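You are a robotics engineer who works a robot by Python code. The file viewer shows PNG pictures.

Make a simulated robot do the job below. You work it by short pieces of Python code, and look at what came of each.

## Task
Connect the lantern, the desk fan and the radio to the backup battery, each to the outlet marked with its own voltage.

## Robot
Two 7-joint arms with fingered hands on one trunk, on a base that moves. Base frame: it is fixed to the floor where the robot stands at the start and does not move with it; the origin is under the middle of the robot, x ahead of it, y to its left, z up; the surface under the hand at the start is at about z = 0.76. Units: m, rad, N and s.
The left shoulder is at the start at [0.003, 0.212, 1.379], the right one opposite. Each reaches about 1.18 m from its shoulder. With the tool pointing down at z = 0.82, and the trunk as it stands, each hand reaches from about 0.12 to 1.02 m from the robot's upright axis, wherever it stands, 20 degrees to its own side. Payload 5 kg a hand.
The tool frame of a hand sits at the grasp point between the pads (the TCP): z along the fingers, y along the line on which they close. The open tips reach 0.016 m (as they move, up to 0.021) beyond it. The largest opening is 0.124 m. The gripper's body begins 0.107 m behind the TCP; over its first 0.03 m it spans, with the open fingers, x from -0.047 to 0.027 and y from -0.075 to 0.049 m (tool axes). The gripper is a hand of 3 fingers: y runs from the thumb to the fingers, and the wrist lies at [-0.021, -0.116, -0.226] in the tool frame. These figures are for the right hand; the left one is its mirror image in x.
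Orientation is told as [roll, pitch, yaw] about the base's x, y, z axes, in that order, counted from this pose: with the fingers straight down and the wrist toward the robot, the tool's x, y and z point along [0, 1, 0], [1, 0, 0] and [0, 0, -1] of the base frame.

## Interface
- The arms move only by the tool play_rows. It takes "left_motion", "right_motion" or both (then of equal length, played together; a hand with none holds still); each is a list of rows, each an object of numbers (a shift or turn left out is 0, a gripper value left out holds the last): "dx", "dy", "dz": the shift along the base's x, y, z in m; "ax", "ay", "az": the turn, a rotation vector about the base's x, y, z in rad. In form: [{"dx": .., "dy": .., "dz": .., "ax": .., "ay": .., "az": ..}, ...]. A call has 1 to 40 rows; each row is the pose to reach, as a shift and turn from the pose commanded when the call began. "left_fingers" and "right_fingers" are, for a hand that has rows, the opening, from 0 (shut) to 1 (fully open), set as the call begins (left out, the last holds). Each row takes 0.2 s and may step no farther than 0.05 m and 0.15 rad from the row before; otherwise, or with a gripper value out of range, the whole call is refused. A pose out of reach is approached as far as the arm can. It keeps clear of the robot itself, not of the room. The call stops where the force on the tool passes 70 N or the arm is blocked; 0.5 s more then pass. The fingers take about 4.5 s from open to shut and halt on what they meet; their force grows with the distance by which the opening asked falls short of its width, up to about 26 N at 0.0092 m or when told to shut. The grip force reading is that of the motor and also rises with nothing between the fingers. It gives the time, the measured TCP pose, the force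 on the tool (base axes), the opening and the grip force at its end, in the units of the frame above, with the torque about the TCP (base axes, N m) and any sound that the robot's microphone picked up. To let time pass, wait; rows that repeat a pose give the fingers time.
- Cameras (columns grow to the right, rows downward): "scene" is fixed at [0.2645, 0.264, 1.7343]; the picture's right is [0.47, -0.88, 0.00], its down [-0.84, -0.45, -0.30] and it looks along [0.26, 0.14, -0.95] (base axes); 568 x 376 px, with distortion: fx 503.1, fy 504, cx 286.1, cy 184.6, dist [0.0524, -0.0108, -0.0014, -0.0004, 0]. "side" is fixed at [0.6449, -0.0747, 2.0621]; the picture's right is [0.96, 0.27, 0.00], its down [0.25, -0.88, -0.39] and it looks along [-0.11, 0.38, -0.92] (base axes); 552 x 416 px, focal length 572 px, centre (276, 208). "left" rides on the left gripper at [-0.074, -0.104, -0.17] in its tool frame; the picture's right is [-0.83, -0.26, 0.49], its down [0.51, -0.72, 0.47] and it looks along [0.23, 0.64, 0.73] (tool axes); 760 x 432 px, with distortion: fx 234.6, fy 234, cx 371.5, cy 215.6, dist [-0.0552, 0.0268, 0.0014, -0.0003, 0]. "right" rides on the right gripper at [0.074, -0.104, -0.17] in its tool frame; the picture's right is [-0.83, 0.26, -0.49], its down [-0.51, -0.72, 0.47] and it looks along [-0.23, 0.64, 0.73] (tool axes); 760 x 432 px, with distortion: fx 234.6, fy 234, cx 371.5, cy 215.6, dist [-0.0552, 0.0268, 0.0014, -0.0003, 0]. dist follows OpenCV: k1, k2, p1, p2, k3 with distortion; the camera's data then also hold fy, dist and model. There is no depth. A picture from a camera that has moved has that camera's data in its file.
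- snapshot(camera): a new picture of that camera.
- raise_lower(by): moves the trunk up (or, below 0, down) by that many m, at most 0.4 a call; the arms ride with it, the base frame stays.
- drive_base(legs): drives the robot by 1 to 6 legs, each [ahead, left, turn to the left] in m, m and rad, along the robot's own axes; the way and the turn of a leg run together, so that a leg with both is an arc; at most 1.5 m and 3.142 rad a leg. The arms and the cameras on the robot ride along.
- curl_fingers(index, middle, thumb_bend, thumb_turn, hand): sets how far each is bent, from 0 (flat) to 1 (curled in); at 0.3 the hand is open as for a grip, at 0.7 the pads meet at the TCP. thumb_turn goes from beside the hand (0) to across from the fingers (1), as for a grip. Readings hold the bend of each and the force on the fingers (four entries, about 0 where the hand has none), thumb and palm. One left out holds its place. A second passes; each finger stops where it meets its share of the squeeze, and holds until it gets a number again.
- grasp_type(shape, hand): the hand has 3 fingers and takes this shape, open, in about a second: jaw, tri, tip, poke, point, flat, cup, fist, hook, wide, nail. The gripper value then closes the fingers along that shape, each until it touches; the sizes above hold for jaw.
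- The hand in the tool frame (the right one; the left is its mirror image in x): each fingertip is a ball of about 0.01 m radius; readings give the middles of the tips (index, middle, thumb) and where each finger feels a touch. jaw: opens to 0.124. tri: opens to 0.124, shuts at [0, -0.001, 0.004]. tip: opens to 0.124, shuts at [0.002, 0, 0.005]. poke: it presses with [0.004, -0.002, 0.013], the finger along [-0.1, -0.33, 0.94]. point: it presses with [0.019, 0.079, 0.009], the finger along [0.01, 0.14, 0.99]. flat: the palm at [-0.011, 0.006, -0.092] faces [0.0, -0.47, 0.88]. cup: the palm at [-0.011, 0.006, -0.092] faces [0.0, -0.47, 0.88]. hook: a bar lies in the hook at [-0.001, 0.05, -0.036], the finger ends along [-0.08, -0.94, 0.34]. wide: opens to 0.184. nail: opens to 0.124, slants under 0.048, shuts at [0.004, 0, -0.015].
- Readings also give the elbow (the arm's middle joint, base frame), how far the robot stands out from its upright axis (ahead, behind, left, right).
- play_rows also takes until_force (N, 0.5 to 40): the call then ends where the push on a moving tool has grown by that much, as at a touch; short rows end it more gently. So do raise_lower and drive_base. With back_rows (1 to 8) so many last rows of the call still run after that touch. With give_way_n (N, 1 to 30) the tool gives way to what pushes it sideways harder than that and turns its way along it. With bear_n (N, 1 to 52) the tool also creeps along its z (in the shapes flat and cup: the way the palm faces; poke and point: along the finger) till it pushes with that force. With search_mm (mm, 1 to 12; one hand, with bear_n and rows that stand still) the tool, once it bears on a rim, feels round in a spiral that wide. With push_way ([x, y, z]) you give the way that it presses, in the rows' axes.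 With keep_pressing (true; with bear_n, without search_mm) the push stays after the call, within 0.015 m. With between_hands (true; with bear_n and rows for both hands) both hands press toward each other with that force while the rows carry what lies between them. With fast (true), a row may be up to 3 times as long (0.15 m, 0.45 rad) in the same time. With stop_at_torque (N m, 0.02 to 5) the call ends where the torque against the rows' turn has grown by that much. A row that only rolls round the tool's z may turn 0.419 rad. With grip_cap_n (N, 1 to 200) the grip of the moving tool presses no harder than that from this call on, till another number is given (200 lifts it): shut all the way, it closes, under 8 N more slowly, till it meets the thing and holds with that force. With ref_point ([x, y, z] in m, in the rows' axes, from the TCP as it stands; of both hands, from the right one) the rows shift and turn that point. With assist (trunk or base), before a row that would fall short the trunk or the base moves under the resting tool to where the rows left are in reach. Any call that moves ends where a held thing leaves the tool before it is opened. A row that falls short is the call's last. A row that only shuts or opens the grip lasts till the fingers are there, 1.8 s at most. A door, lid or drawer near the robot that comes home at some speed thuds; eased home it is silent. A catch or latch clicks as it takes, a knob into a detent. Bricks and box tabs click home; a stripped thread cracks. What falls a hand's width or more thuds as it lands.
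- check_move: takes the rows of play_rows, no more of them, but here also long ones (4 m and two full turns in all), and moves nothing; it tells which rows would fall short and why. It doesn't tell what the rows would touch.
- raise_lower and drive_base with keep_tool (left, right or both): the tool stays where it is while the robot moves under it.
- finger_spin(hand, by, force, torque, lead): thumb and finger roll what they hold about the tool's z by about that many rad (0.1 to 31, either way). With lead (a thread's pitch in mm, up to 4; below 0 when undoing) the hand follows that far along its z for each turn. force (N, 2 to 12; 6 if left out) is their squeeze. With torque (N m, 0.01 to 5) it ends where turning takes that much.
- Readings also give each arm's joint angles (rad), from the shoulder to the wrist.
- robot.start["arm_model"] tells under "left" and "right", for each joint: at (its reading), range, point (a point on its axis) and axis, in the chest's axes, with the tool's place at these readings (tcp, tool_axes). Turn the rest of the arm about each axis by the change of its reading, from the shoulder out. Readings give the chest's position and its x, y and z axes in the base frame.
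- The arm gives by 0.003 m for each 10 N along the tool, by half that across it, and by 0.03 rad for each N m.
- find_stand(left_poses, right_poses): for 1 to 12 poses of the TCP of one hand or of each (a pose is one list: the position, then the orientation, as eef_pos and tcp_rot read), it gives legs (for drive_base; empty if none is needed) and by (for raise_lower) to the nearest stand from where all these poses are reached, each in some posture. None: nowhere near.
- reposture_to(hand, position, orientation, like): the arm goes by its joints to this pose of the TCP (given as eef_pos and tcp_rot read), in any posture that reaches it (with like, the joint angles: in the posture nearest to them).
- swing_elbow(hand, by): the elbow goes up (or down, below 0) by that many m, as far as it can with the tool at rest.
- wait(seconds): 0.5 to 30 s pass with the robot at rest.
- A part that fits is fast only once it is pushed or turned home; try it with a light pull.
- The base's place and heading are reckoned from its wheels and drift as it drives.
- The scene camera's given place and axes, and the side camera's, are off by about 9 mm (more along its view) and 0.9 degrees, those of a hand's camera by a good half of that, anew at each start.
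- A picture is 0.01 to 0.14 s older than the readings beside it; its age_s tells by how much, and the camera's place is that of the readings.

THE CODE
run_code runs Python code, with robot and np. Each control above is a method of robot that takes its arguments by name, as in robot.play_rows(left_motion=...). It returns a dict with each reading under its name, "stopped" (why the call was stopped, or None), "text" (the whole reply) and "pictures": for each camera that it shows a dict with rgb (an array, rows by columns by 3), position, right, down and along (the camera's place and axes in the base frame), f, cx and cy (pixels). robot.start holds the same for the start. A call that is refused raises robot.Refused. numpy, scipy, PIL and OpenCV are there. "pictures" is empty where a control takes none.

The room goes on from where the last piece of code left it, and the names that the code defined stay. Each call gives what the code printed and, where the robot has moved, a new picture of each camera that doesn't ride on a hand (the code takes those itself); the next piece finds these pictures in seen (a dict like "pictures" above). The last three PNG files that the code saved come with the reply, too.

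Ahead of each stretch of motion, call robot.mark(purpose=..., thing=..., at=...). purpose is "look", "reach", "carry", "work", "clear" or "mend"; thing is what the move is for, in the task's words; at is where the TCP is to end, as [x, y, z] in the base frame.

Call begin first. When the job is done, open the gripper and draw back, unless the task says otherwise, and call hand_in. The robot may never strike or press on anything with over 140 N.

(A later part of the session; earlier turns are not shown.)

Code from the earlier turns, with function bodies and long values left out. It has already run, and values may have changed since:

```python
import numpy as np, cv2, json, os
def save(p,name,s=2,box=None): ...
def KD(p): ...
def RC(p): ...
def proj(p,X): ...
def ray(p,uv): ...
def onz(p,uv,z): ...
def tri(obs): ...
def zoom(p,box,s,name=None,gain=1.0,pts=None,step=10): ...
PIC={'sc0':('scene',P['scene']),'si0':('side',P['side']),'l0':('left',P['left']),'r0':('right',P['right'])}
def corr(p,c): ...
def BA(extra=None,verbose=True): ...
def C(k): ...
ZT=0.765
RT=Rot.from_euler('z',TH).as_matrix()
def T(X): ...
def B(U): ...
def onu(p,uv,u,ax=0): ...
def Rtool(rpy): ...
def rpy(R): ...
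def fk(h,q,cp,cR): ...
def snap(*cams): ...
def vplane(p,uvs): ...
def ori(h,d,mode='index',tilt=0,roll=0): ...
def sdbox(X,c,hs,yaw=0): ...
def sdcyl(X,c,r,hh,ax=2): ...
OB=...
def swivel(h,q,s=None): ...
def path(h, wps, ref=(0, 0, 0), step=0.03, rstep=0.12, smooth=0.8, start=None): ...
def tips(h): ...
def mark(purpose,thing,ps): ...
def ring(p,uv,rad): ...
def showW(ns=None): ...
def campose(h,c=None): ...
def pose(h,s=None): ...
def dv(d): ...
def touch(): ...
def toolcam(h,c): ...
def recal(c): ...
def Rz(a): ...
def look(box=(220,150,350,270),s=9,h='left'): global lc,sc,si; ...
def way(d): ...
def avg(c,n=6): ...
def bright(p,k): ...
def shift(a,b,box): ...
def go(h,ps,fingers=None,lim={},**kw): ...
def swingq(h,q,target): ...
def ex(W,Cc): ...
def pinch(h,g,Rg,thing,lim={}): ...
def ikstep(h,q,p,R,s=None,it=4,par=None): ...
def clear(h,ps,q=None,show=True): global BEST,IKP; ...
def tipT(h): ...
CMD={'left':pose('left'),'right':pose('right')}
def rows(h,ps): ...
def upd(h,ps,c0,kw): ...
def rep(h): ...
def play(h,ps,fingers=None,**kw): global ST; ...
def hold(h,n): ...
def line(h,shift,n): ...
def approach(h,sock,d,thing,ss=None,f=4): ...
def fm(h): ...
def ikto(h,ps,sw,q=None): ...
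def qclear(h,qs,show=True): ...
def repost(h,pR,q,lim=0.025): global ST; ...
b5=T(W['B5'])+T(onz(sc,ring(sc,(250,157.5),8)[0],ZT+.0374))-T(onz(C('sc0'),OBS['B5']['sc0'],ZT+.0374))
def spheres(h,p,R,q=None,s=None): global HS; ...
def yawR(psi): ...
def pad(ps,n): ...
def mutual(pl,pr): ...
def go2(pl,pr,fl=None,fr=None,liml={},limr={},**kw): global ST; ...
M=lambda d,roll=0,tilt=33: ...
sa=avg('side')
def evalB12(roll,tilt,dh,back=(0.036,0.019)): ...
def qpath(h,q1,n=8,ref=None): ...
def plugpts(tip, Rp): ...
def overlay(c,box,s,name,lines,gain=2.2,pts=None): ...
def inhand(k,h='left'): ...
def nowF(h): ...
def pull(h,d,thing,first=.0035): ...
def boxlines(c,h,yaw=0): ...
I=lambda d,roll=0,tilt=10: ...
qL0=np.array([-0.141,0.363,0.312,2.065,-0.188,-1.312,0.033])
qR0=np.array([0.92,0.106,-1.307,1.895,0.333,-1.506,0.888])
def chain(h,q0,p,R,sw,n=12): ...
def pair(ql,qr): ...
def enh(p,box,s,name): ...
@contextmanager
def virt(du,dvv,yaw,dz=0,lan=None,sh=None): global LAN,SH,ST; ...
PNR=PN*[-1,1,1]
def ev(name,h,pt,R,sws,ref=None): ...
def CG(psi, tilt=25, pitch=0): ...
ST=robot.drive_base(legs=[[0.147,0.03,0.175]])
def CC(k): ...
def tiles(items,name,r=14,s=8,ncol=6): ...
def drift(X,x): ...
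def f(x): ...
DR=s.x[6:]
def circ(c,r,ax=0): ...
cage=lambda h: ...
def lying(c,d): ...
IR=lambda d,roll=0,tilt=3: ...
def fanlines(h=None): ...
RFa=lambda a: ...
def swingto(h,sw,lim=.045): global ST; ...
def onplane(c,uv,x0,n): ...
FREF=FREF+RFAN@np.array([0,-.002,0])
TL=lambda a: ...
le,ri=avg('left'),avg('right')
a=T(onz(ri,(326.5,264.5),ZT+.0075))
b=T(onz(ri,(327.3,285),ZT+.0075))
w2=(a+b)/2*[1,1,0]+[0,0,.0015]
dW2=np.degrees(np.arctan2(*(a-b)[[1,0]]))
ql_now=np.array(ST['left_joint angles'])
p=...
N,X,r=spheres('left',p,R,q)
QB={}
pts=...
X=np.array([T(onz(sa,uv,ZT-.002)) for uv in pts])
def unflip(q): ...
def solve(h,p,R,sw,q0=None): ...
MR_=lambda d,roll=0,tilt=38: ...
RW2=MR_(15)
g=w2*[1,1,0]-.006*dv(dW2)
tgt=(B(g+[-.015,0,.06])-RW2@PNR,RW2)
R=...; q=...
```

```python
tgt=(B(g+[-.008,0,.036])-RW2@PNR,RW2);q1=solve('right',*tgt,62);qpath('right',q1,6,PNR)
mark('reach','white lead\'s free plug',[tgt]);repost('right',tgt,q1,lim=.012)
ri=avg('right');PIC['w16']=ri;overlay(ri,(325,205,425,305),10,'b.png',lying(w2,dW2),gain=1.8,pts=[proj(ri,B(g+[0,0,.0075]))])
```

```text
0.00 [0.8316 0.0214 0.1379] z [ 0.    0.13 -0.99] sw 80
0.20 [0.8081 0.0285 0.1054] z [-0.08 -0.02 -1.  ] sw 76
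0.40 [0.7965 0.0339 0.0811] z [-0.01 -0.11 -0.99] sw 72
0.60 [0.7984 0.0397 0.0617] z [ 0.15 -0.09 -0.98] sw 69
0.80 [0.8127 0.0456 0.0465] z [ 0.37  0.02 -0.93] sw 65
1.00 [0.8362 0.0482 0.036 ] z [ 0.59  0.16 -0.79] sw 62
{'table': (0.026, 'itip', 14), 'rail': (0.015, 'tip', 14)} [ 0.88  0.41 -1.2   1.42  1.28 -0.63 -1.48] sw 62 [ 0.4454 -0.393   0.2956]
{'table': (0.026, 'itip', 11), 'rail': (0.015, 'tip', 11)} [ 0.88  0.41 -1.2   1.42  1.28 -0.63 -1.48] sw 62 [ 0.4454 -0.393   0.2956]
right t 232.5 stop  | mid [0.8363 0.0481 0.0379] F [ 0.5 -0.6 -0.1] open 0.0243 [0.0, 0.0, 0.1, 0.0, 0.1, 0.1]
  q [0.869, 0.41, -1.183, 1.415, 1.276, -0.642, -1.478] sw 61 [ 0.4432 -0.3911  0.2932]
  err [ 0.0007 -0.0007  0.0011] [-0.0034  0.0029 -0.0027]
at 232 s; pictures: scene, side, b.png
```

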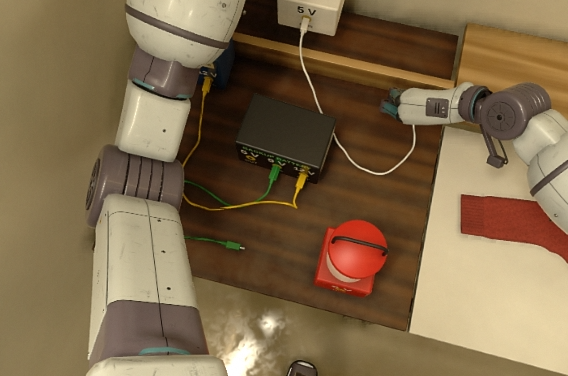

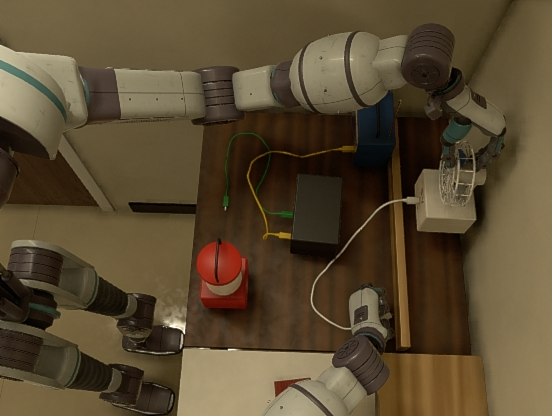

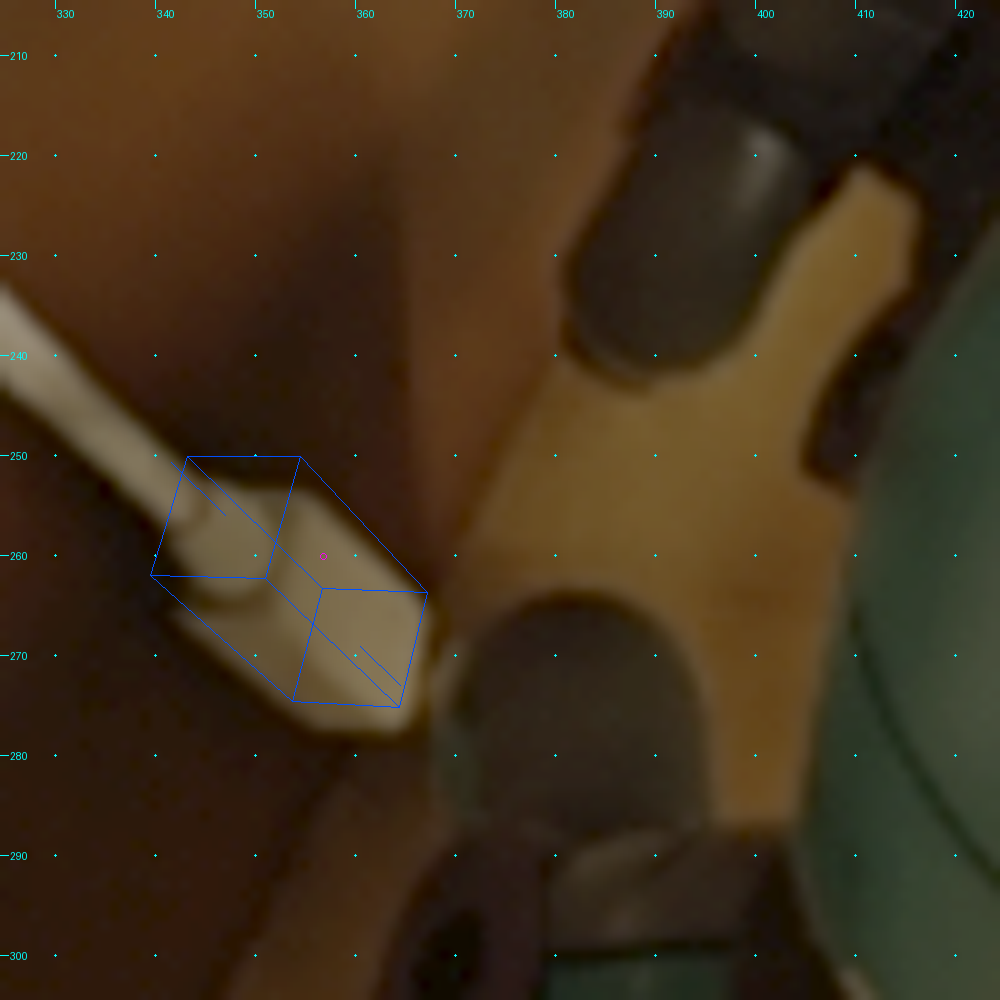

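```python
X,res=tri([(PIC['w15'],(326.6,276.3)),(ri,(353.9,265.2))]);print(T(X),res,proj(PIC['w15'],B(w2)),proj(ri,B(w2)))
x2=T(onz(ri,(353.9,265.2),ZT+.0015));print(x2)
w2=np.array([w2[0],x2[1]+(w2[0]-x2[0])*1.0,.0015]);print(w2)
g=w2*[1,1,0]-.006*dv(dW2)
ps=path('right',[(g+[0,0,.02],RW2)],ref=tips('right'),start=CMD['right'],step=.012);go('right',ps,lim=dict(rail=.003))
ok=pinch('right',g,RW2,'white lead\'s free plug',lim=dict(rail=.002))
ri=avg('right');PIC['w17']=ri;overlay(ri,(335,205,435,305),10,'b.png',lying(w2,dW2),gain=2)
```

```text
[0.8505 0.0492 0.0013] [np.float64(0.0006950692840847257), np.float64(0.0006950692840845656)] [325.8991 276.0637] [354.0868 262.914 ]
[0.8511 0.049  0.0015]
[0.8497 0.0475 0.0015]
3 rows {'table': (0.009, 'itip', 2), 'rail': (0.006, 'tip', 2)} q [ 0.86  0.39 -1.18  1.36  1.32 -0.62 -1.55] sw 61 [ 0.4438 -0.3826  0.289 ] j6min -0.64
3 rows {'table': (0.009, 'itip', 2), 'rail': (0.006, 'tip', 2)} q [ 0.85  0.38 -1.15  1.36  1.31 -0.64 -1.56] sw 59 [ 0.4397 -0.3796  0.2837] j6min -0.64
right t 233.5 stop  | mid [0.8428 0.0465 0.0188] F [-0.7  0.1  0.8] open 0.0243 [0.0, 0.0, 0.0, 0.0, 0.0, 0.0]
  q [0.86, 0.391, -1.18, 1.36, 1.318, -0.623, -1.553] sw 61 [ 0.4431 -0.3823  0.2882]
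  err [-0.0013  0.0012 -0.0011] [-0.0015 -0.0056 -0.0007]
7 rows {'table': (-0.01, 'itip', 6), 'rail': (0.006, 'tip', 0)} q [ 0.85  0.38 -1.18  1.32  1.35 -0.61 -1.6 ] sw 60 [ 0.4409 -0.375   0.2824] j6min -0.62
7 rows {'table': (-0.01, 'itip', 6), 'rail': (0.006, 'tip', 0)} q [ 0.84  0.37 -1.16  1.32  1.34 -0.62 -1.61] sw 59 [ 0.4381 -0.373   0.2788] j6min -0.62
right t 234.9 stop stopped in row 5 (right hand): the force on the tool changed by as much as  | mid [0.8436 0.0464 0.0073] F [-0.1 -0.5  1.1] open 0.0247 [0.3, 0.0, 0.1, 0.0, 0.0, 0.0]
  q [0.85, 0.382, -1.178, 1.335, 1.33, -0.613, -1.583] sw 60 [ 0.441  -0.3781  0.2841]
  err [-0.0006  0.0011  0.0069] [-0.0008 -0.0044 -0.0012]
['left_touch: [[-0.0083, 0.0153, 0.0045], [0.0159, 0.0146, 0.0036], [0.0004, -0.0194, 0.0038]]']
right t 237.2 stop  | mid [0.8448 0.0452 0.0068] F [-1.9 -1.1  2.1] open 0.0079 [8.5, 0.1, 0.0, 0.0, 6.7, 0.0]
  q [0.85, 0.38, -1.178, 1.332, 1.332, -0.614, -1.585] sw 60 [ 0.4405 -0.3776  0.2833]
  err [-0.0001  0.0012  0.0005] [-0.0006 -0.0043 -0.0009]
['left_touch: [[-0.0091, 0.0153, 0.005], [0.0161, 0.0147, 0.004], [0.0003, -0.019, 0.0034]]', 'right_touch: [[0.0042, 0.0043, -0.0094], -, [0.0067, -0.0074, -0.0139]]']
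at 237 s; pictures: scene, side, b.png
```

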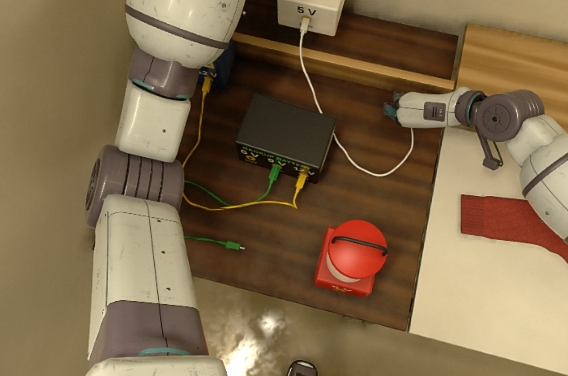

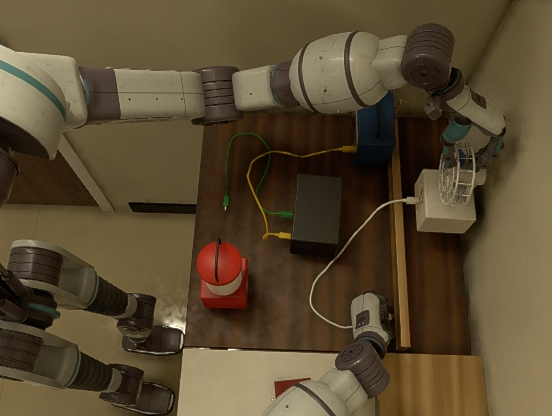

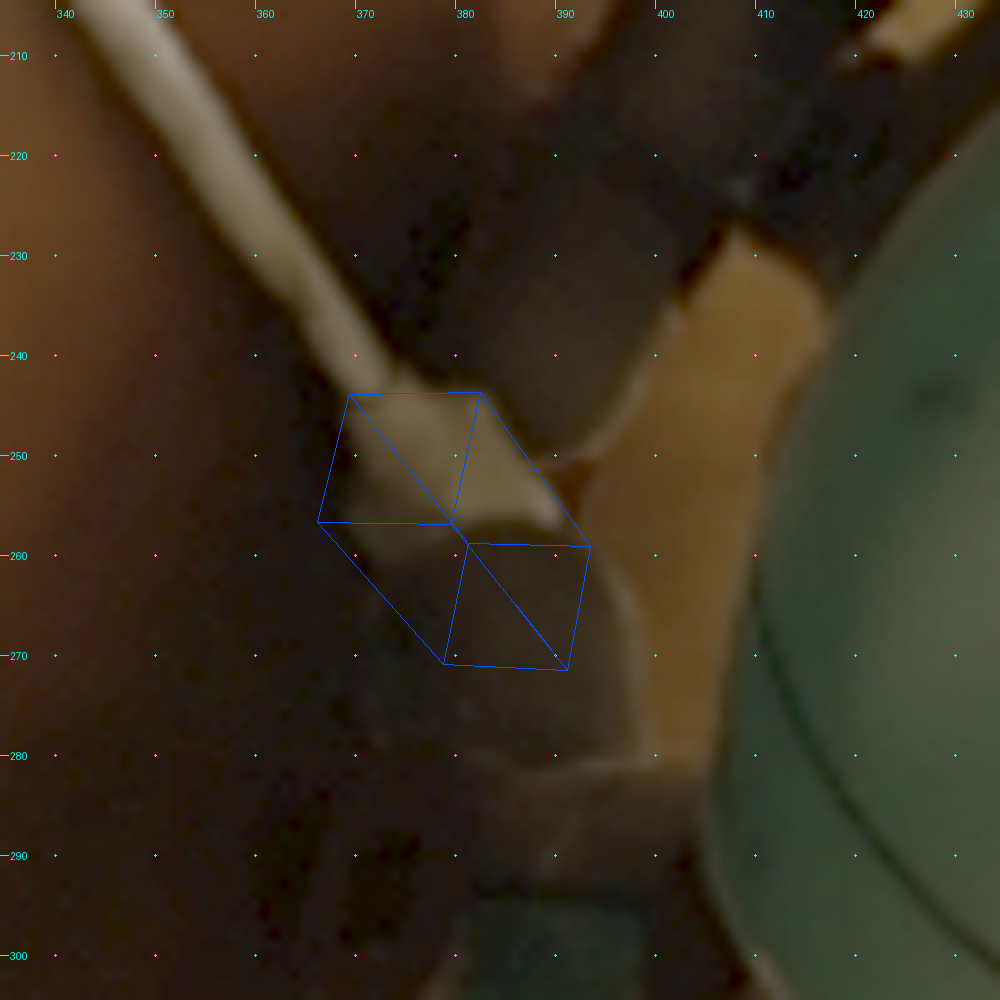

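```python
p,R=campose('right',PIC['w17'])
TIPR=R.T@(B(g+[0,0,.0015]+.0295*dv(18))-p);RPR=R.T@RT@Rz(18);print(TIPR,RPR[:,0])
t_=T(CMD['right'][0]+CMD['right'][1]@PNR)
ps=line('right',[-.005,0,.014],2)
ps+=path('right',[(t_+[-.02,-.003,.05],RW2),((0.77,0.015,0.15),MR_(10,8)),((0.72,-0.01,0.23),MR_(5,14))],ref=PNR,start=ps[-1],step=.028)
mark('carry','white lead\'s free plug',ps);go('right',ps,0.0,lim=dict(table=-1,rail=.002),grip_cap_n=16);touch();print(ST['right_finger_force'])
ri=avg('right');PIC['w18']=ri;p,R=pose('right');overlay(ri,(335,205,435,305),10,'b.png',plugpts(p+R@TIPR,R@RPR),gain=2)
le=avg('left');PIC['f17']=le;overlay(le,(300,130,760,432),3,'a.png',plugpts(p+R@TIPR,R@RPR)+fanlines(),gain=1.5)
```

```text
[-0.0152  0.      0.0072] [-0.7845  0.0533  0.6178]
12 rows {'table': (0.003, 'itip', 0), 'rail': (0.008, 'tip', 0)} q [ 0.94  0.61 -1.13  2.09  0.75 -1.15 -0.74] sw 62 [ 0.4281 -0.4777  0.3453] j6min -1.15
12 rows {'table': (0.003, 'itip', 0), 'rail': (0.008, 'tip', 0)} q [ 0.73  0.5  -0.88  2.09  0.7  -1.3  -0.92] sw 48 [ 0.3892 -0.431   0.2726] j6min -1.30
right t 240.3 stop  | mid [ 0.7214 -0.01    0.2281] F [-0.8  0.2 -0.3] open 0.0057 [6.8, 0.0, 0.0, 0.1, 6.2, 0.0]
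  q [0.925, 0.606, -1.114, 2.087, 0.754, -1.159, -0.759] sw 61 [ 0.4264 -0.4762  0.3412]
  err [ 0.0011  0.0012 -0.0018] [-0.0008 -0.0009  0.0042]
['left_touch: [[-0.0092, 0.0153, 0.0049], [0.0162, 0.0143, 0.0045], [0.0001, -0.0189, 0.0042]]', 'right_touch: [[0.0038, 0.0054, -0.0112], -, [0.0045, -0.0076, -0.0124]]']
7.6
at 240 s; pictures: scene, side, b.png, a.png
```

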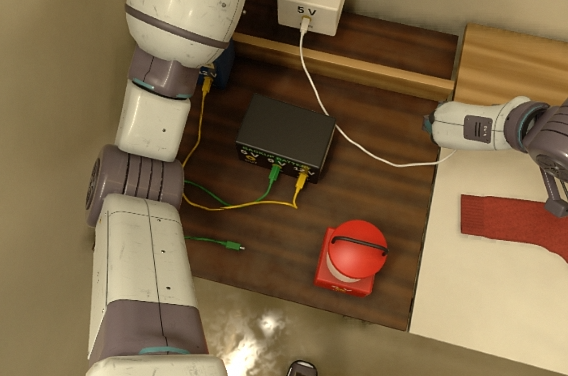

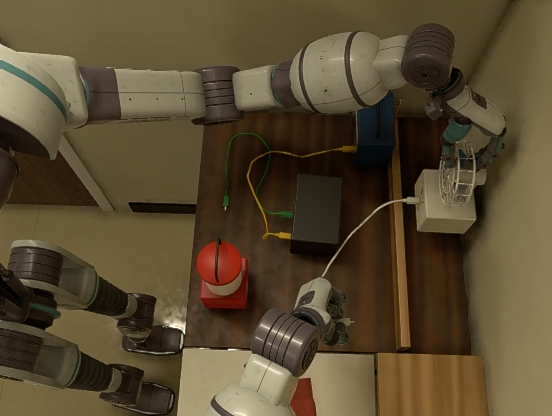

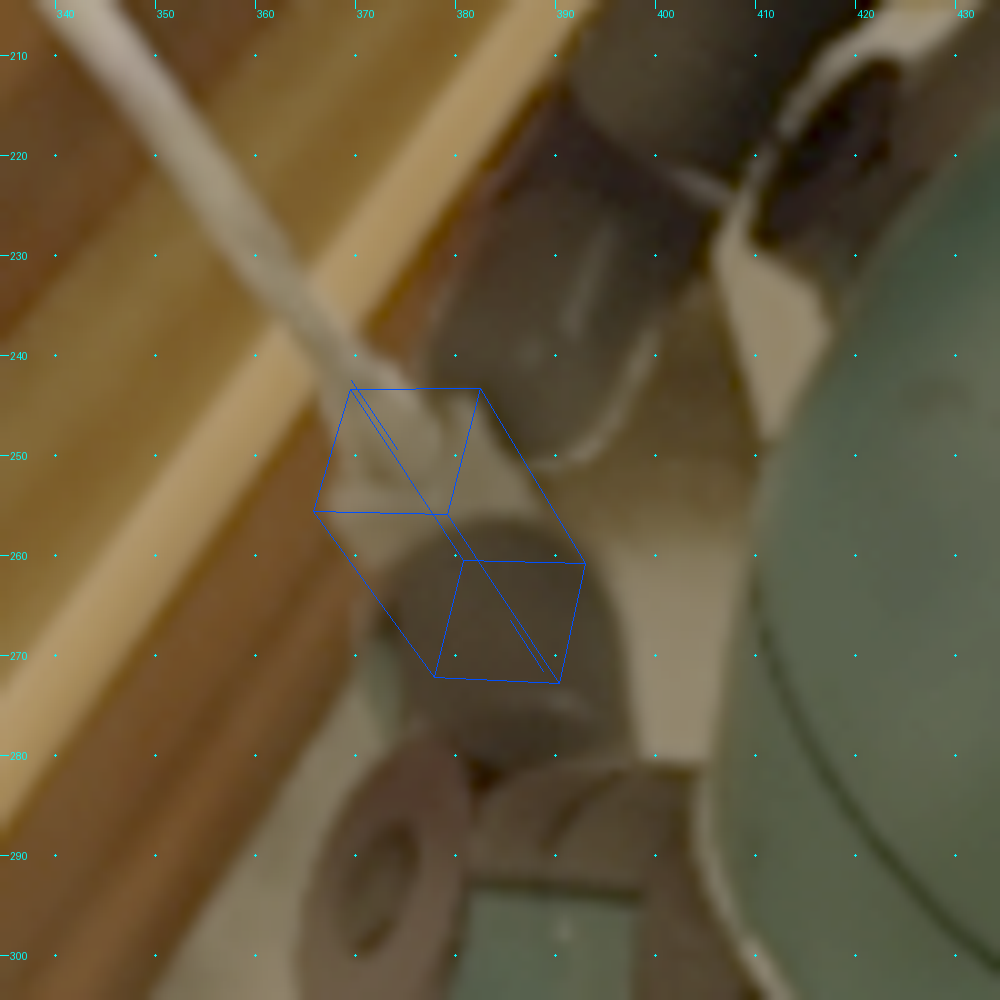

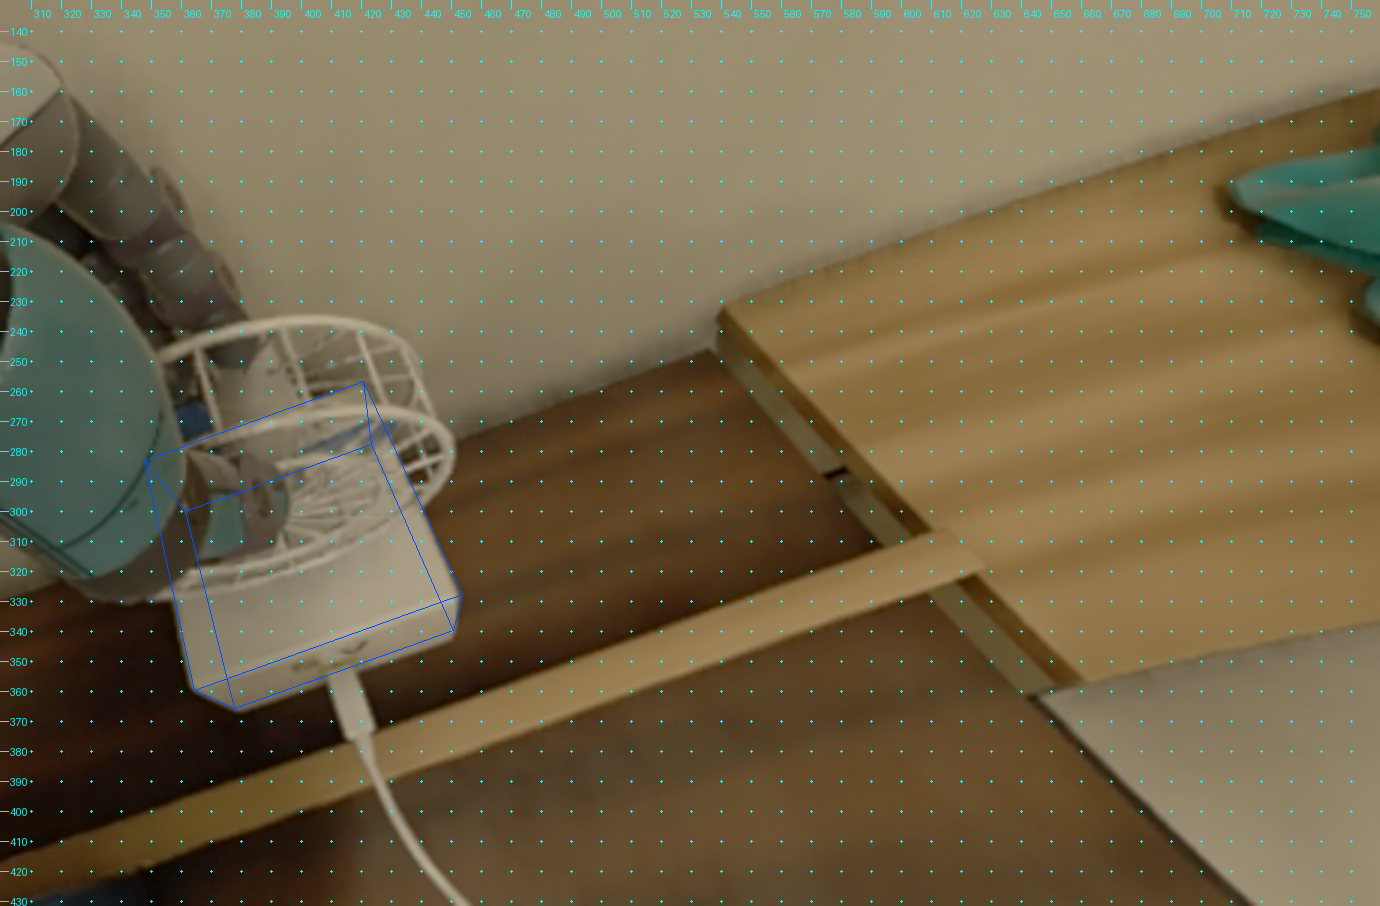

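```python
FC3=np.array([.806,.118,-.0045]);R3=RFa(-2.2)
pl=path('left',[((.92,.19,.08),R3),((.845,.125,.08),R3),(FC3+[0,0,.078],R3),(FC3+[0,0,.045],R3),(FC3+[0,0,.02],R3)],ref=FREF,start=CMD['left'],step=.02,smooth=.5)
for p_ in pl:
    X=np.array([T(x) for x in fanlines(p_)[0]]);print('%.3f %.3f z%.3f'%(X[:,0].min(),X[:,0].max(),X[:,2].min()),end=' | ')
pr=[CMD['right']]*2+path('right',[((0.635,-0.075,0.28),MR_(0,14))],ref=PNR,start=CMD['right'],step=.012)
mark('carry','desk fan',pl);go2(pl,pr,liml=dict(fan=-1,lan=.02),limr=dict(lan=.02));touch();fm('left')
le,ri=avg('left'),avg('right');PIC['f18']=le;PIC['w19']=ri
overlay(le,(200,130,660,432),3,'a.png',fanlines(),gain=1.5)
overlay(ri,(60,0,520,432),3,'b.png',fanlines(),gain=1.5)
```

```text
0.917 1.025 z0.074 | 0.908 1.016 z0.075 | 0.898 1.007 z0.076 | 0.889 0.997 z0.077 | 0.880 0.988 z0.078 | 0.870 0.978 z0.079 | 0.858 0.966 z0.080 | 0.843 0.951 z0.080 | 0.828 0.936 z0.080 | 0.813 0.921 z0.080 | 0.798 0.906 z0.080 | 0.781 0.889 z0.078 | 0.763 0.871 z0.075 | 0.753 0.861 z0.064 | 0.752 0.860 z0.045 | 0.752 0.860 z0.025 | 0.752 0.860 z0.016 | 17 rows {'back': (0.024, 'mpip', 0), 'fan': (0.041, 'mtip', 1), 'other': (0.064, 'ttip', 15)} q [ 0.44  0.43 -0.22  2.07  0.49 -1.52  0.64] sw 29 [0.3592 0.3942 0.2093] j6min -1.63
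17 rows {'back': (0.024, 'mpip', 0), 'fan': (0.041, 'mtip', 1), 'other': (0.064, 'ttip', 15)} q [ 0.45  0.49 -0.27  2.07  0.52 -1.5   0.69] sw 32 [0.3633 0.416  0.2215] j6min -1.61
17 rows {} q [ 0.88  0.78 -1.04  2.37  0.73 -1.27 -0.59] sw 64 [ 0.3745 -0.5418  0.3654] j6min -1.27
17 rows {} q [ 0.77  0.73 -0.93  2.37  0.72 -1.33 -0.66] sw 58 [ 0.3599 -0.5238  0.3308] j6min -1.33
mutual (0.136, 'cam', 'mmcp', 16)
left t 244.8 stop  | mid [0.7926 0.1146 0.2424] F [  0.5  -0.  -10.2] open 0.0262 [14.5, 5.9, 0.0, 0.0, 20.2, 0.0]
  q [0.443, 0.435, -0.227, 2.066, 0.503, -1.522, 0.641] sw 29 [0.3615 0.3962 0.2101]
  err [ 0.0007 -0.0001 -0.0013] [-0.0009  0.0042 -0.0035]
right t 244.8 stop  | mid [ 0.6347 -0.0757  0.277 ] F [ 0.2 -0.1  0.9] open 0.0058 [7.0, 0.0, 0.0, 0.0, 6.6, 0.1]
  q [0.878, 0.785, -1.045, 2.37, 0.737, -1.262, -0.593] sw 64 [ 0.3744 -0.5418  0.3648]
  err [-0.0005  0.0004 -0.0026] [ 0.0002 -0.0011  0.0051]
['left_touch: [[-0.009, 0.015, 0.0049], [0.015, 0.0148, 0.0038], [-0.0017, -0.0189, 0.0045]]', 'right_touch: [[0.0039, 0.0048, -0.0114], -, [0.005, -0.0075, -0.012]]']
tool F,M [3.134  0.5515 9.7043] [ 0.0563  0.0239 -0.0079]
at 245 s; pictures: scene, side, a.png, b.png
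```

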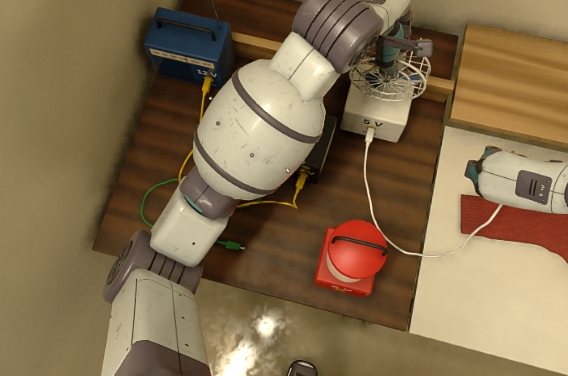

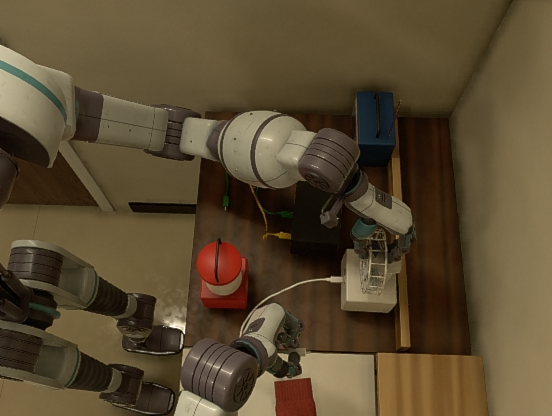

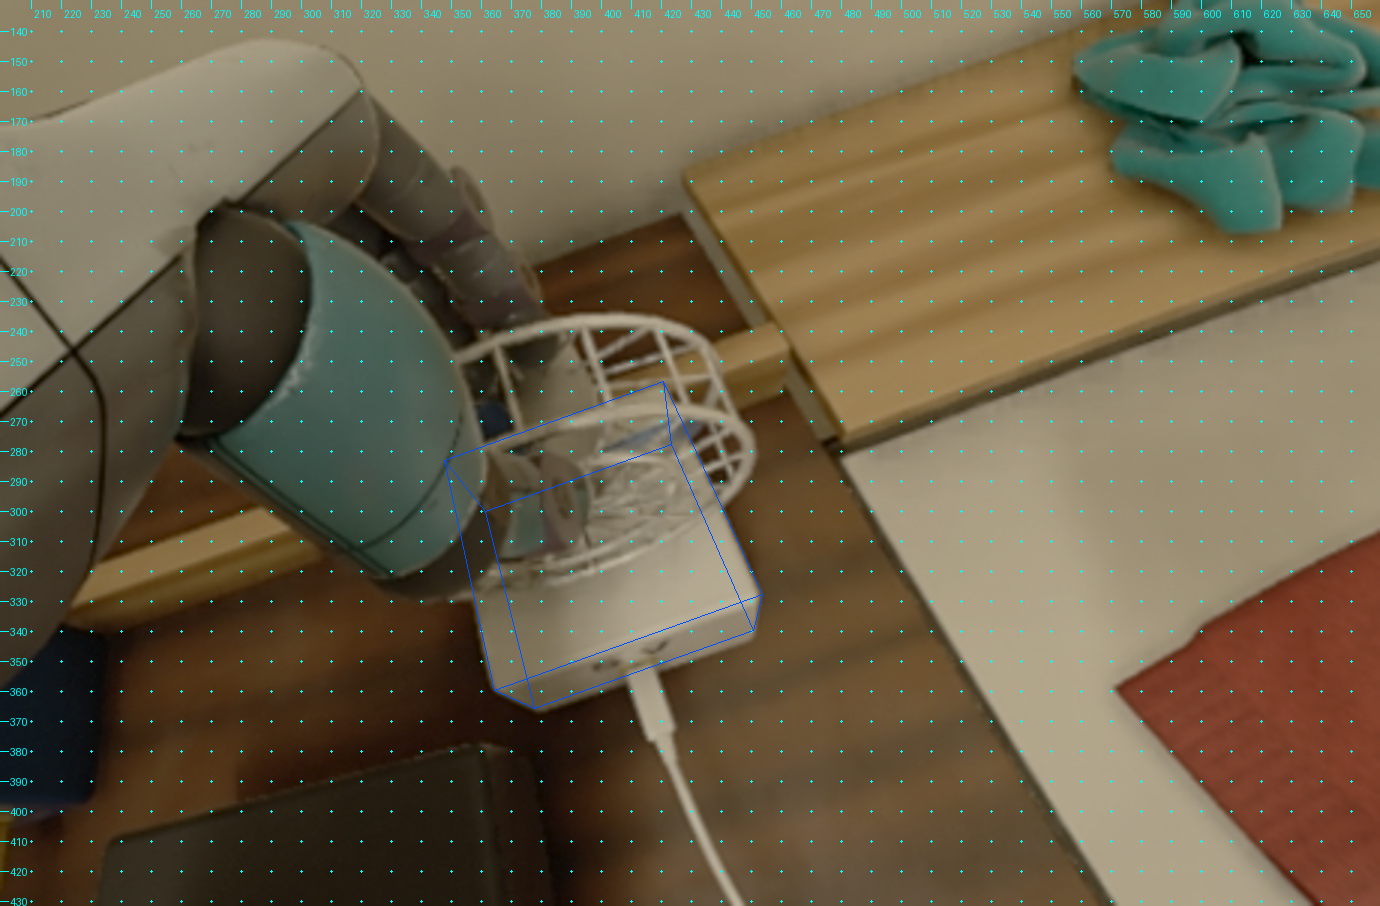

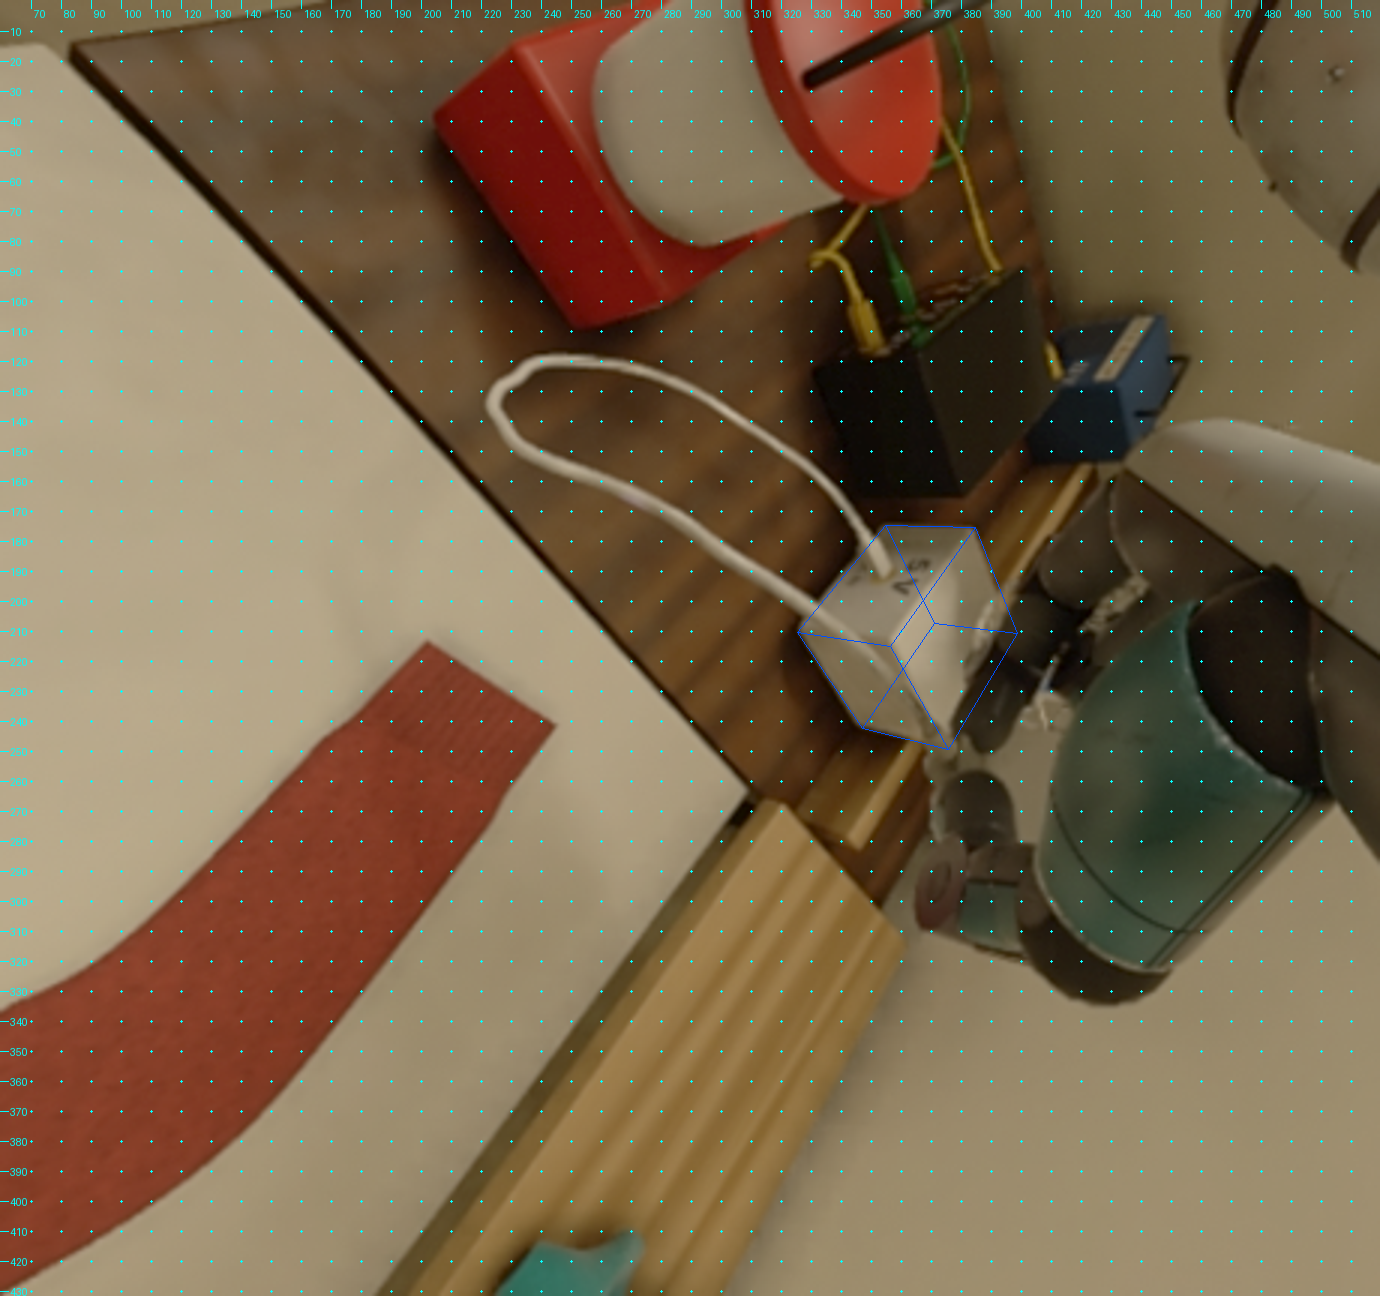

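```python
ps=line('left',[-.002,0,-.028],8);mark('carry','desk fan',ps);play('left',ps,until_force=7);print(T(pose('left')[0]+pose('left')[1]@FREF))
ps=line('left',[-.001,0,-.001],1)*4;mark('clear','desk fan',ps);play('left',ps,0.5);touch()
FAN=FC3*[1,1,0];OB['fan']=lambda X:np.min([sdbox(X,FAN+[0,0,.04],[.055,.061,.04]),sdcyl(X,FAN+[-.014,0,.177],.066,.018,0),sdcyl(X,FAN+[.022,0,.177],.022,.024,0)],axis=0)
t_=T(CMD['left'][0]);HL=np.array([.705,.328,0]);RH=CG(-5,24)
pl=path('left',[(t_+[0,.02,.04],CMD['left'][1]),((.765,.22,.26),CG(-2,20)),(HL+[.01,-.01,.18],RH),(HL+[0,0,.125],RH)],start=CMD['left'],step=.03,smooth=.6)
q=clear('left',pl)
```

```text
left t 246.9 stop stopped in row 8 (left hand): the force on the tool changed by as much as w | mid [0.7913 0.116  0.226 ] F [-0.5 -0.8 -7.1] open 0.0263 [15.1, 6.1, 0.0, 0.1, 21.6, 0.0]
  q [0.417, 0.435, -0.229, 2.056, 0.492, -1.489, 0.634] sw 29 [0.3508 0.3971 0.2057]
  err [0.0014 0.0013 0.0103] [-0.0013  0.0054 -0.0045]
[ 0.8042  0.119  -0.0023]
left t 248.2 stop  | mid [0.7923 0.1161 0.2249] F [ 0.3 -0.3  0.4] open 0.0587 [0.1, 0.0, 0.0, 0.1, 0.0, 0.1]
  q [0.414, 0.435, -0.229, 2.058, 0.49, -1.485, 0.634] sw 29 [0.3485 0.397  0.2056]
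  err [ 0.0007  0.0012 -0.0004] [-0.0019  0.0043 -0.0046]
['right_touch: [[0.0042, 0.005, -0.0109], -, [0.006, -0.0073, -0.0121]]']
12 rows {'wall': (0.028, 'elbow', 9), 'bat': (0.008, 'mtip', 11), 'fan': (0.014, 'ttip', 0)} q [-0.03  0.59  0.21  1.98  0.96 -1.19  0.18] sw 42 [0.1704 0.4897 0.2191] j6min -1.54
12 rows {'wall': (0.024, 'elbow', 8), 'bat': (0.008, 'mtip', 11), 'fan': (0.014, 'ttip', 0)} q [-0.03  0.59  0.21  1.98  0.96 -1.18  0.19] sw 42 [0.1703 0.4904 0.2196] j6min -1.53
at 248 s; pictures: scene, side
```

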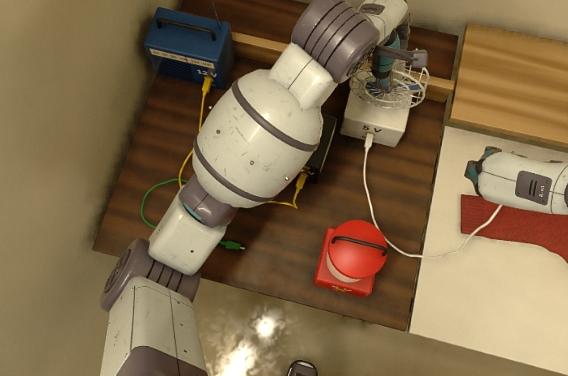

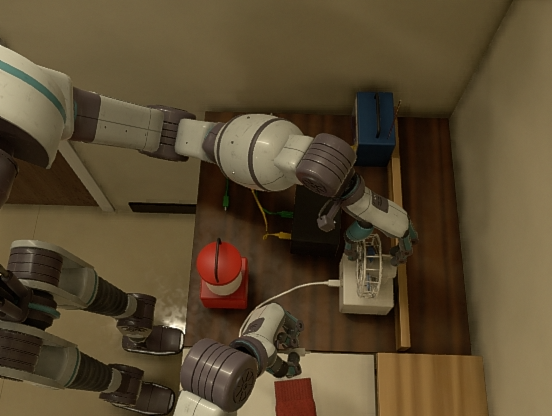

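```python
pl=path('left',[(t_+[0,.018,.04],CMD['left'][1]),((.775,.20,.27),CG(-2,20))],start=CMD['left'],step=.028,smooth=.6)
qa=clear('left',pl)
def qline(h,q0,q1,ref,n=6):
    cp=np.array(ST['chest position']);cR=np.array(ST['chest axes']).T
    for t in np.linspace(0,1,n):
        q=q0+t*(q1-q0);_,_,p,R=fk(h,q,cp,cR);print('  %.2f'%t,T(p+R@ref),'z',(RT.T@R[:,2]).round(2),'sw %.0f'%swivel(h,q)[0])
    b=qclear(h,[q0+t*(q1-q0) for t in np.linspace(0,1,15)],False);print({k:v for k,v in b.items() if v[0]<.08 and k!='other'},q1.round(2))
RH=CG(-5,27)
qH=solve('left',B(HL+[0,0,.135]),RH,29);qline('left',qa,qH,np.zeros(3))
qH2=solve('left',B(HL+[0,0,.115]),RH,29)
qr0=np.array(ST['right_joint angles']);RB5=MR_(-7,14)
qs=[qr0]
for pt,sw,roll in(((.625,.17,.24),108,14),((.598,.338,.10),113,12),((.602,.338,.042),113,14)):
    R=MR_(-7,roll);qs.append(solve('right',B(pt)-R@PNR,R,sw));qline('right',qs[-2],qs[-1],PNR);print('   pair',min(pair(qH2,qs[-2]+t*(qs[-1]-qs[-2])) for t in np.linspace(0,1,6)))
print('direct');qline('right',qr0,qs[2],PNR)
```

```text
5 rows {'fan': (0.014, 'ttip', 0)} q [ 0.37  0.54 -0.06  2.11  0.7  -1.51  0.56] sw 32 [0.3284 0.4497 0.2245] j6min -1.54
5 rows {'wall': (0.069, 'elbow', 4), 'fan': (0.014, 'ttip', 0)} q [ 0.37  0.56 -0.07  2.11  0.7  -1.5   0.57] sw 33 [0.3284 0.4563 0.2286] j6min -1.54
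  0.00 [0.775 0.2   0.27 ] z [-0.01 -0.34 -0.94] sw 33
  0.20 [0.7669 0.2205 0.2445] z [-0.03 -0.37 -0.93] sw 32
  0.40 [0.7562 0.2436 0.2181] z [-0.05 -0.39 -0.92] sw 30
  0.60 [0.7427 0.2693 0.1909] z [-0.05 -0.42 -0.91] sw 29
  0.80 [0.7257 0.2974 0.1631] z [-0.05 -0.44 -0.9 ] sw 29
  1.00 [0.705 0.328 0.135] z [-0.04 -0.45 -0.89] sw 29
{'wall': (0.069, 'elbow', 0), 'bat': (0.018, 'mtip', 14), 'radio': (0.078, 'mpip', 14), 'fan': (0.036, 'itip', 3)} [ 0.02  0.43  0.33  1.97  0.94 -1.34  0.07]
  0.00 [ 0.6347 -0.0745  0.2784] z [ 0.62 -0.19 -0.76] sw 64
  0.20 [0.6342 0.0107 0.2838] z [ 0.58 -0.13 -0.8 ] sw 67
  0.40 [0.6245 0.0835 0.2847] z [ 0.55 -0.11 -0.83] sw 73
  0.60 [0.613  0.137  0.2764] z [ 0.54 -0.13 -0.83] sw 82
  0.80 [0.6098 0.1664 0.2594] z [ 0.55 -0.18 -0.81] sw 93
  1.00 [0.625 0.17  0.24 ] z [ 0.59 -0.26 -0.76] sw 108
{} [ 1.75  0.13 -2.03  2.1   0.6  -1.1   0.53]
   pair (0.087, 'cam', 'mmcp')
  0.00 [0.625 0.17  0.24 ] z [ 0.59 -0.26 -0.76] sw 108
  0.20 [0.6248 0.2016 0.2077] z [ 0.58 -0.27 -0.77] sw 109
  0.40 [0.6219 0.234  0.1769] z [ 0.58 -0.27 -0.77] sw 110
  0.60 [0.6164 0.2674 0.1484] z [ 0.58 -0.26 -0.77] sw 111
  0.80 [0.6084 0.3019 0.1225] z [ 0.58 -0.25 -0.77] sw 111
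  1.00 [0.598 0.338 0.1  ] z [ 0.59 -0.24 -0.77] sw 112
{'bat': (0.029, 'itip', 12), 'lan': (0.032, 'cam', 7), 'plug9': (0.06, 'ttip', 14)} [ 1.6  -0.31 -2.21  1.68  0.51 -1.01  0.75]
   pair (0.01, 'tip', 'mpip')
  0.00 [0.598 0.338 0.1  ] z [ 0.59 -0.24 -0.77] sw 112
  0.20 [0.5991 0.3381 0.0881] z [ 0.59 -0.24 -0.77] sw 112
  0.40 [0.6    0.3381 0.0764] z [ 0.59 -0.25 -0.77] sw 113
  0.60 [0.6008 0.3381 0.0648] z [ 0.59 -0.25 -0.77] sw 113
  0.80 [0.6015 0.3381 0.0533] z [ 0.59 -0.26 -0.77] sw 113
  1.00 [0.602 0.338 0.042] z [ 0.59 -0.26 -0.76] sw 113
{'table': (0.029, 'itip', 14), 'bat': (0.022, 'mpip', 14), 'lan': (0.04, 'fore0.5', 14), 'plug9': (0.008, 'tip', 14)} [ 1.52 -0.35 -2.28  1.56  0.49 -0.97  0.74]
   pair (0.03, 'tip', 'mdip')
direct
  0.00 [ 0.6347 -0.0745  0.2784] z [ 0.62 -0.19 -0.76] sw 64
  0.20 [0.6341 0.052  0.2478] z [ 0.52 -0.11 -0.85] sw 64
  0.40 [0.6129 0.1669 0.2172] z [ 0.45 -0.1  -0.89] sw 70
  0.60 [0.5861 0.2544 0.1792] z [ 0.43 -0.13 -0.89] sw 80
  0.80 [0.5753 0.3092 0.1356] z [ 0.48 -0.19 -0.85] sw 94
  1.00 [0.598 0.338 0.1  ] z [ 0.59 -0.24 -0.77] sw 112
{'bat': (0.035, 'itip', 14), 'lan': (0.055, 'cam', 9), 'plug9': (0.06, 'ttip', 14)} [ 1.6  -0.31 -2.21  1.68  0.51 -1.01  0.75]
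at 248 s; pictures: none, as the robot has not moved
```

```python
mark('clear','desk fan',pl);go('left',pl)
tgt=(B([.738,.33,.145]),RH);q1=solve('left',*tgt,29);mark('reach','backup battery',[tgt]);repost('left',tgt,q1,lim=.02)
R=MR_(-7,12);tgt=(B([.594,.338,.095])-R@PNR,R);q1=solve('right',*tgt,114)
mark('carry','white lead\'s free plug',[tgt]);repost('right',tgt,q1,lim=.022);touch()
le,ri=avg('left'),avg('right');PIC['b0']=le;PIC['w20']=ri;p,R=pose('right');PL=plugpts(p+R@TIPR,R@RPR)
b5d=drift(b5,DR)
overlay(ri,(325,205,445,325),8,'b.png',PL,gain=2.2,pts=[proj(ri,B(b5d))])
c=proj(le,B(b5d));print(c);overlay(le,(c[0]-80,c[1]-50,c[0]+80,min(c[1]+70,432)),7,'a.png',PL,gain=2,pts=[c])
```

```text
5 rows {'fan': (0.014, 'ttip', 0)} q [ 0.37  0.54 -0.06  2.11  0.7  -1.51  0.56] sw 32 [0.3284 0.4497 0.2245] j6min -1.54
5 rows {'wall': (0.069, 'elbow', 4), 'fan': (0.014, 'ttip', 0)} q [ 0.37  0.56 -0.07  2.11  0.7  -1.5   0.57] sw 33 [0.3284 0.4563 0.2286] j6min -1.54
left t 249.8 stop  | mid [0.7741 0.1947 0.2679] F [-0.9  0.4  0.9] open 0.0613 [0.1, 0.0, 0.0, 0.0, 0.0, 0.1]
  q [0.367, 0.541, -0.058, 2.114, 0.693, -1.51, 0.565] sw 32 [0.3278 0.449  0.224 ]
  err [ 0.      0.0002 -0.0001] [-0.0028 -0.0029  0.0053]
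{'wall': (0.066, 'fore0.3', 11), 'bat': (0.038, 'ttip', 11), 'radio': (0.076, 'mmcp', 11), 'fan': (0.037, 'itip', 2)} [ 0.1   0.46  0.29  1.91  0.94 -1.34  0.1 ] sw 29 [0.2161 0.4353 0.189 ]
left t 252.0 stop  | mid [0.7372 0.3241 0.145 ] F [0.6 0.  0.3] open 0.0613 [0.0, 0.0, 0.0, 0.0, 0.0, 0.0]
  q [0.096, 0.482, 0.274, 1.911, 0.951, -1.325, 0.115] sw 31 [0.2162 0.4439 0.1934]
  err [ 0.0006 -0.0003  0.0014] [-0.0002  0.0024  0.0023]
{'bat': (0.037, 'mpip', 11), 'lan': (0.057, 'cam', 7), 'plug9': (0.056, 'ttip', 11), 'other': (0.04, 'palm', 9)} [ 1.61 -0.32 -2.23  1.68  0.51 -1.01  0.78] sw 114 [ 0.5921 -0.0627  0.5556]
right t 255.2 stop stopped (right hand): the held thing left the tool; the commanded pose is n | mid [0.6189 0.2581 0.1197] F [-0.6 -0.2  0. ] open 0.0 [0.0, 0.1, 0.1, 0.0, 0.0, 0.0]
  q [0.981, 0.091, -1.588, 1.829, 0.232, -1.286, -0.051] sw 60 [ 0.499  -0.2431  0.3016]
   ['the right forearm leant on something, up to 79 N', 'hardest press of base, trunk or arm so far: 79 N', 'stopped (right hand): the held thing left the tool; the commanded pose is now the measured one']
  err [ 0.0263 -0.0801  0.0246] [-0.0093 -0.0094 -0.0032]
[]
[411.8864 402.7301]
at 255 s; hardest press of base, trunk or arm so far: 79 N; pictures: scene, side, b.png, a.png
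```

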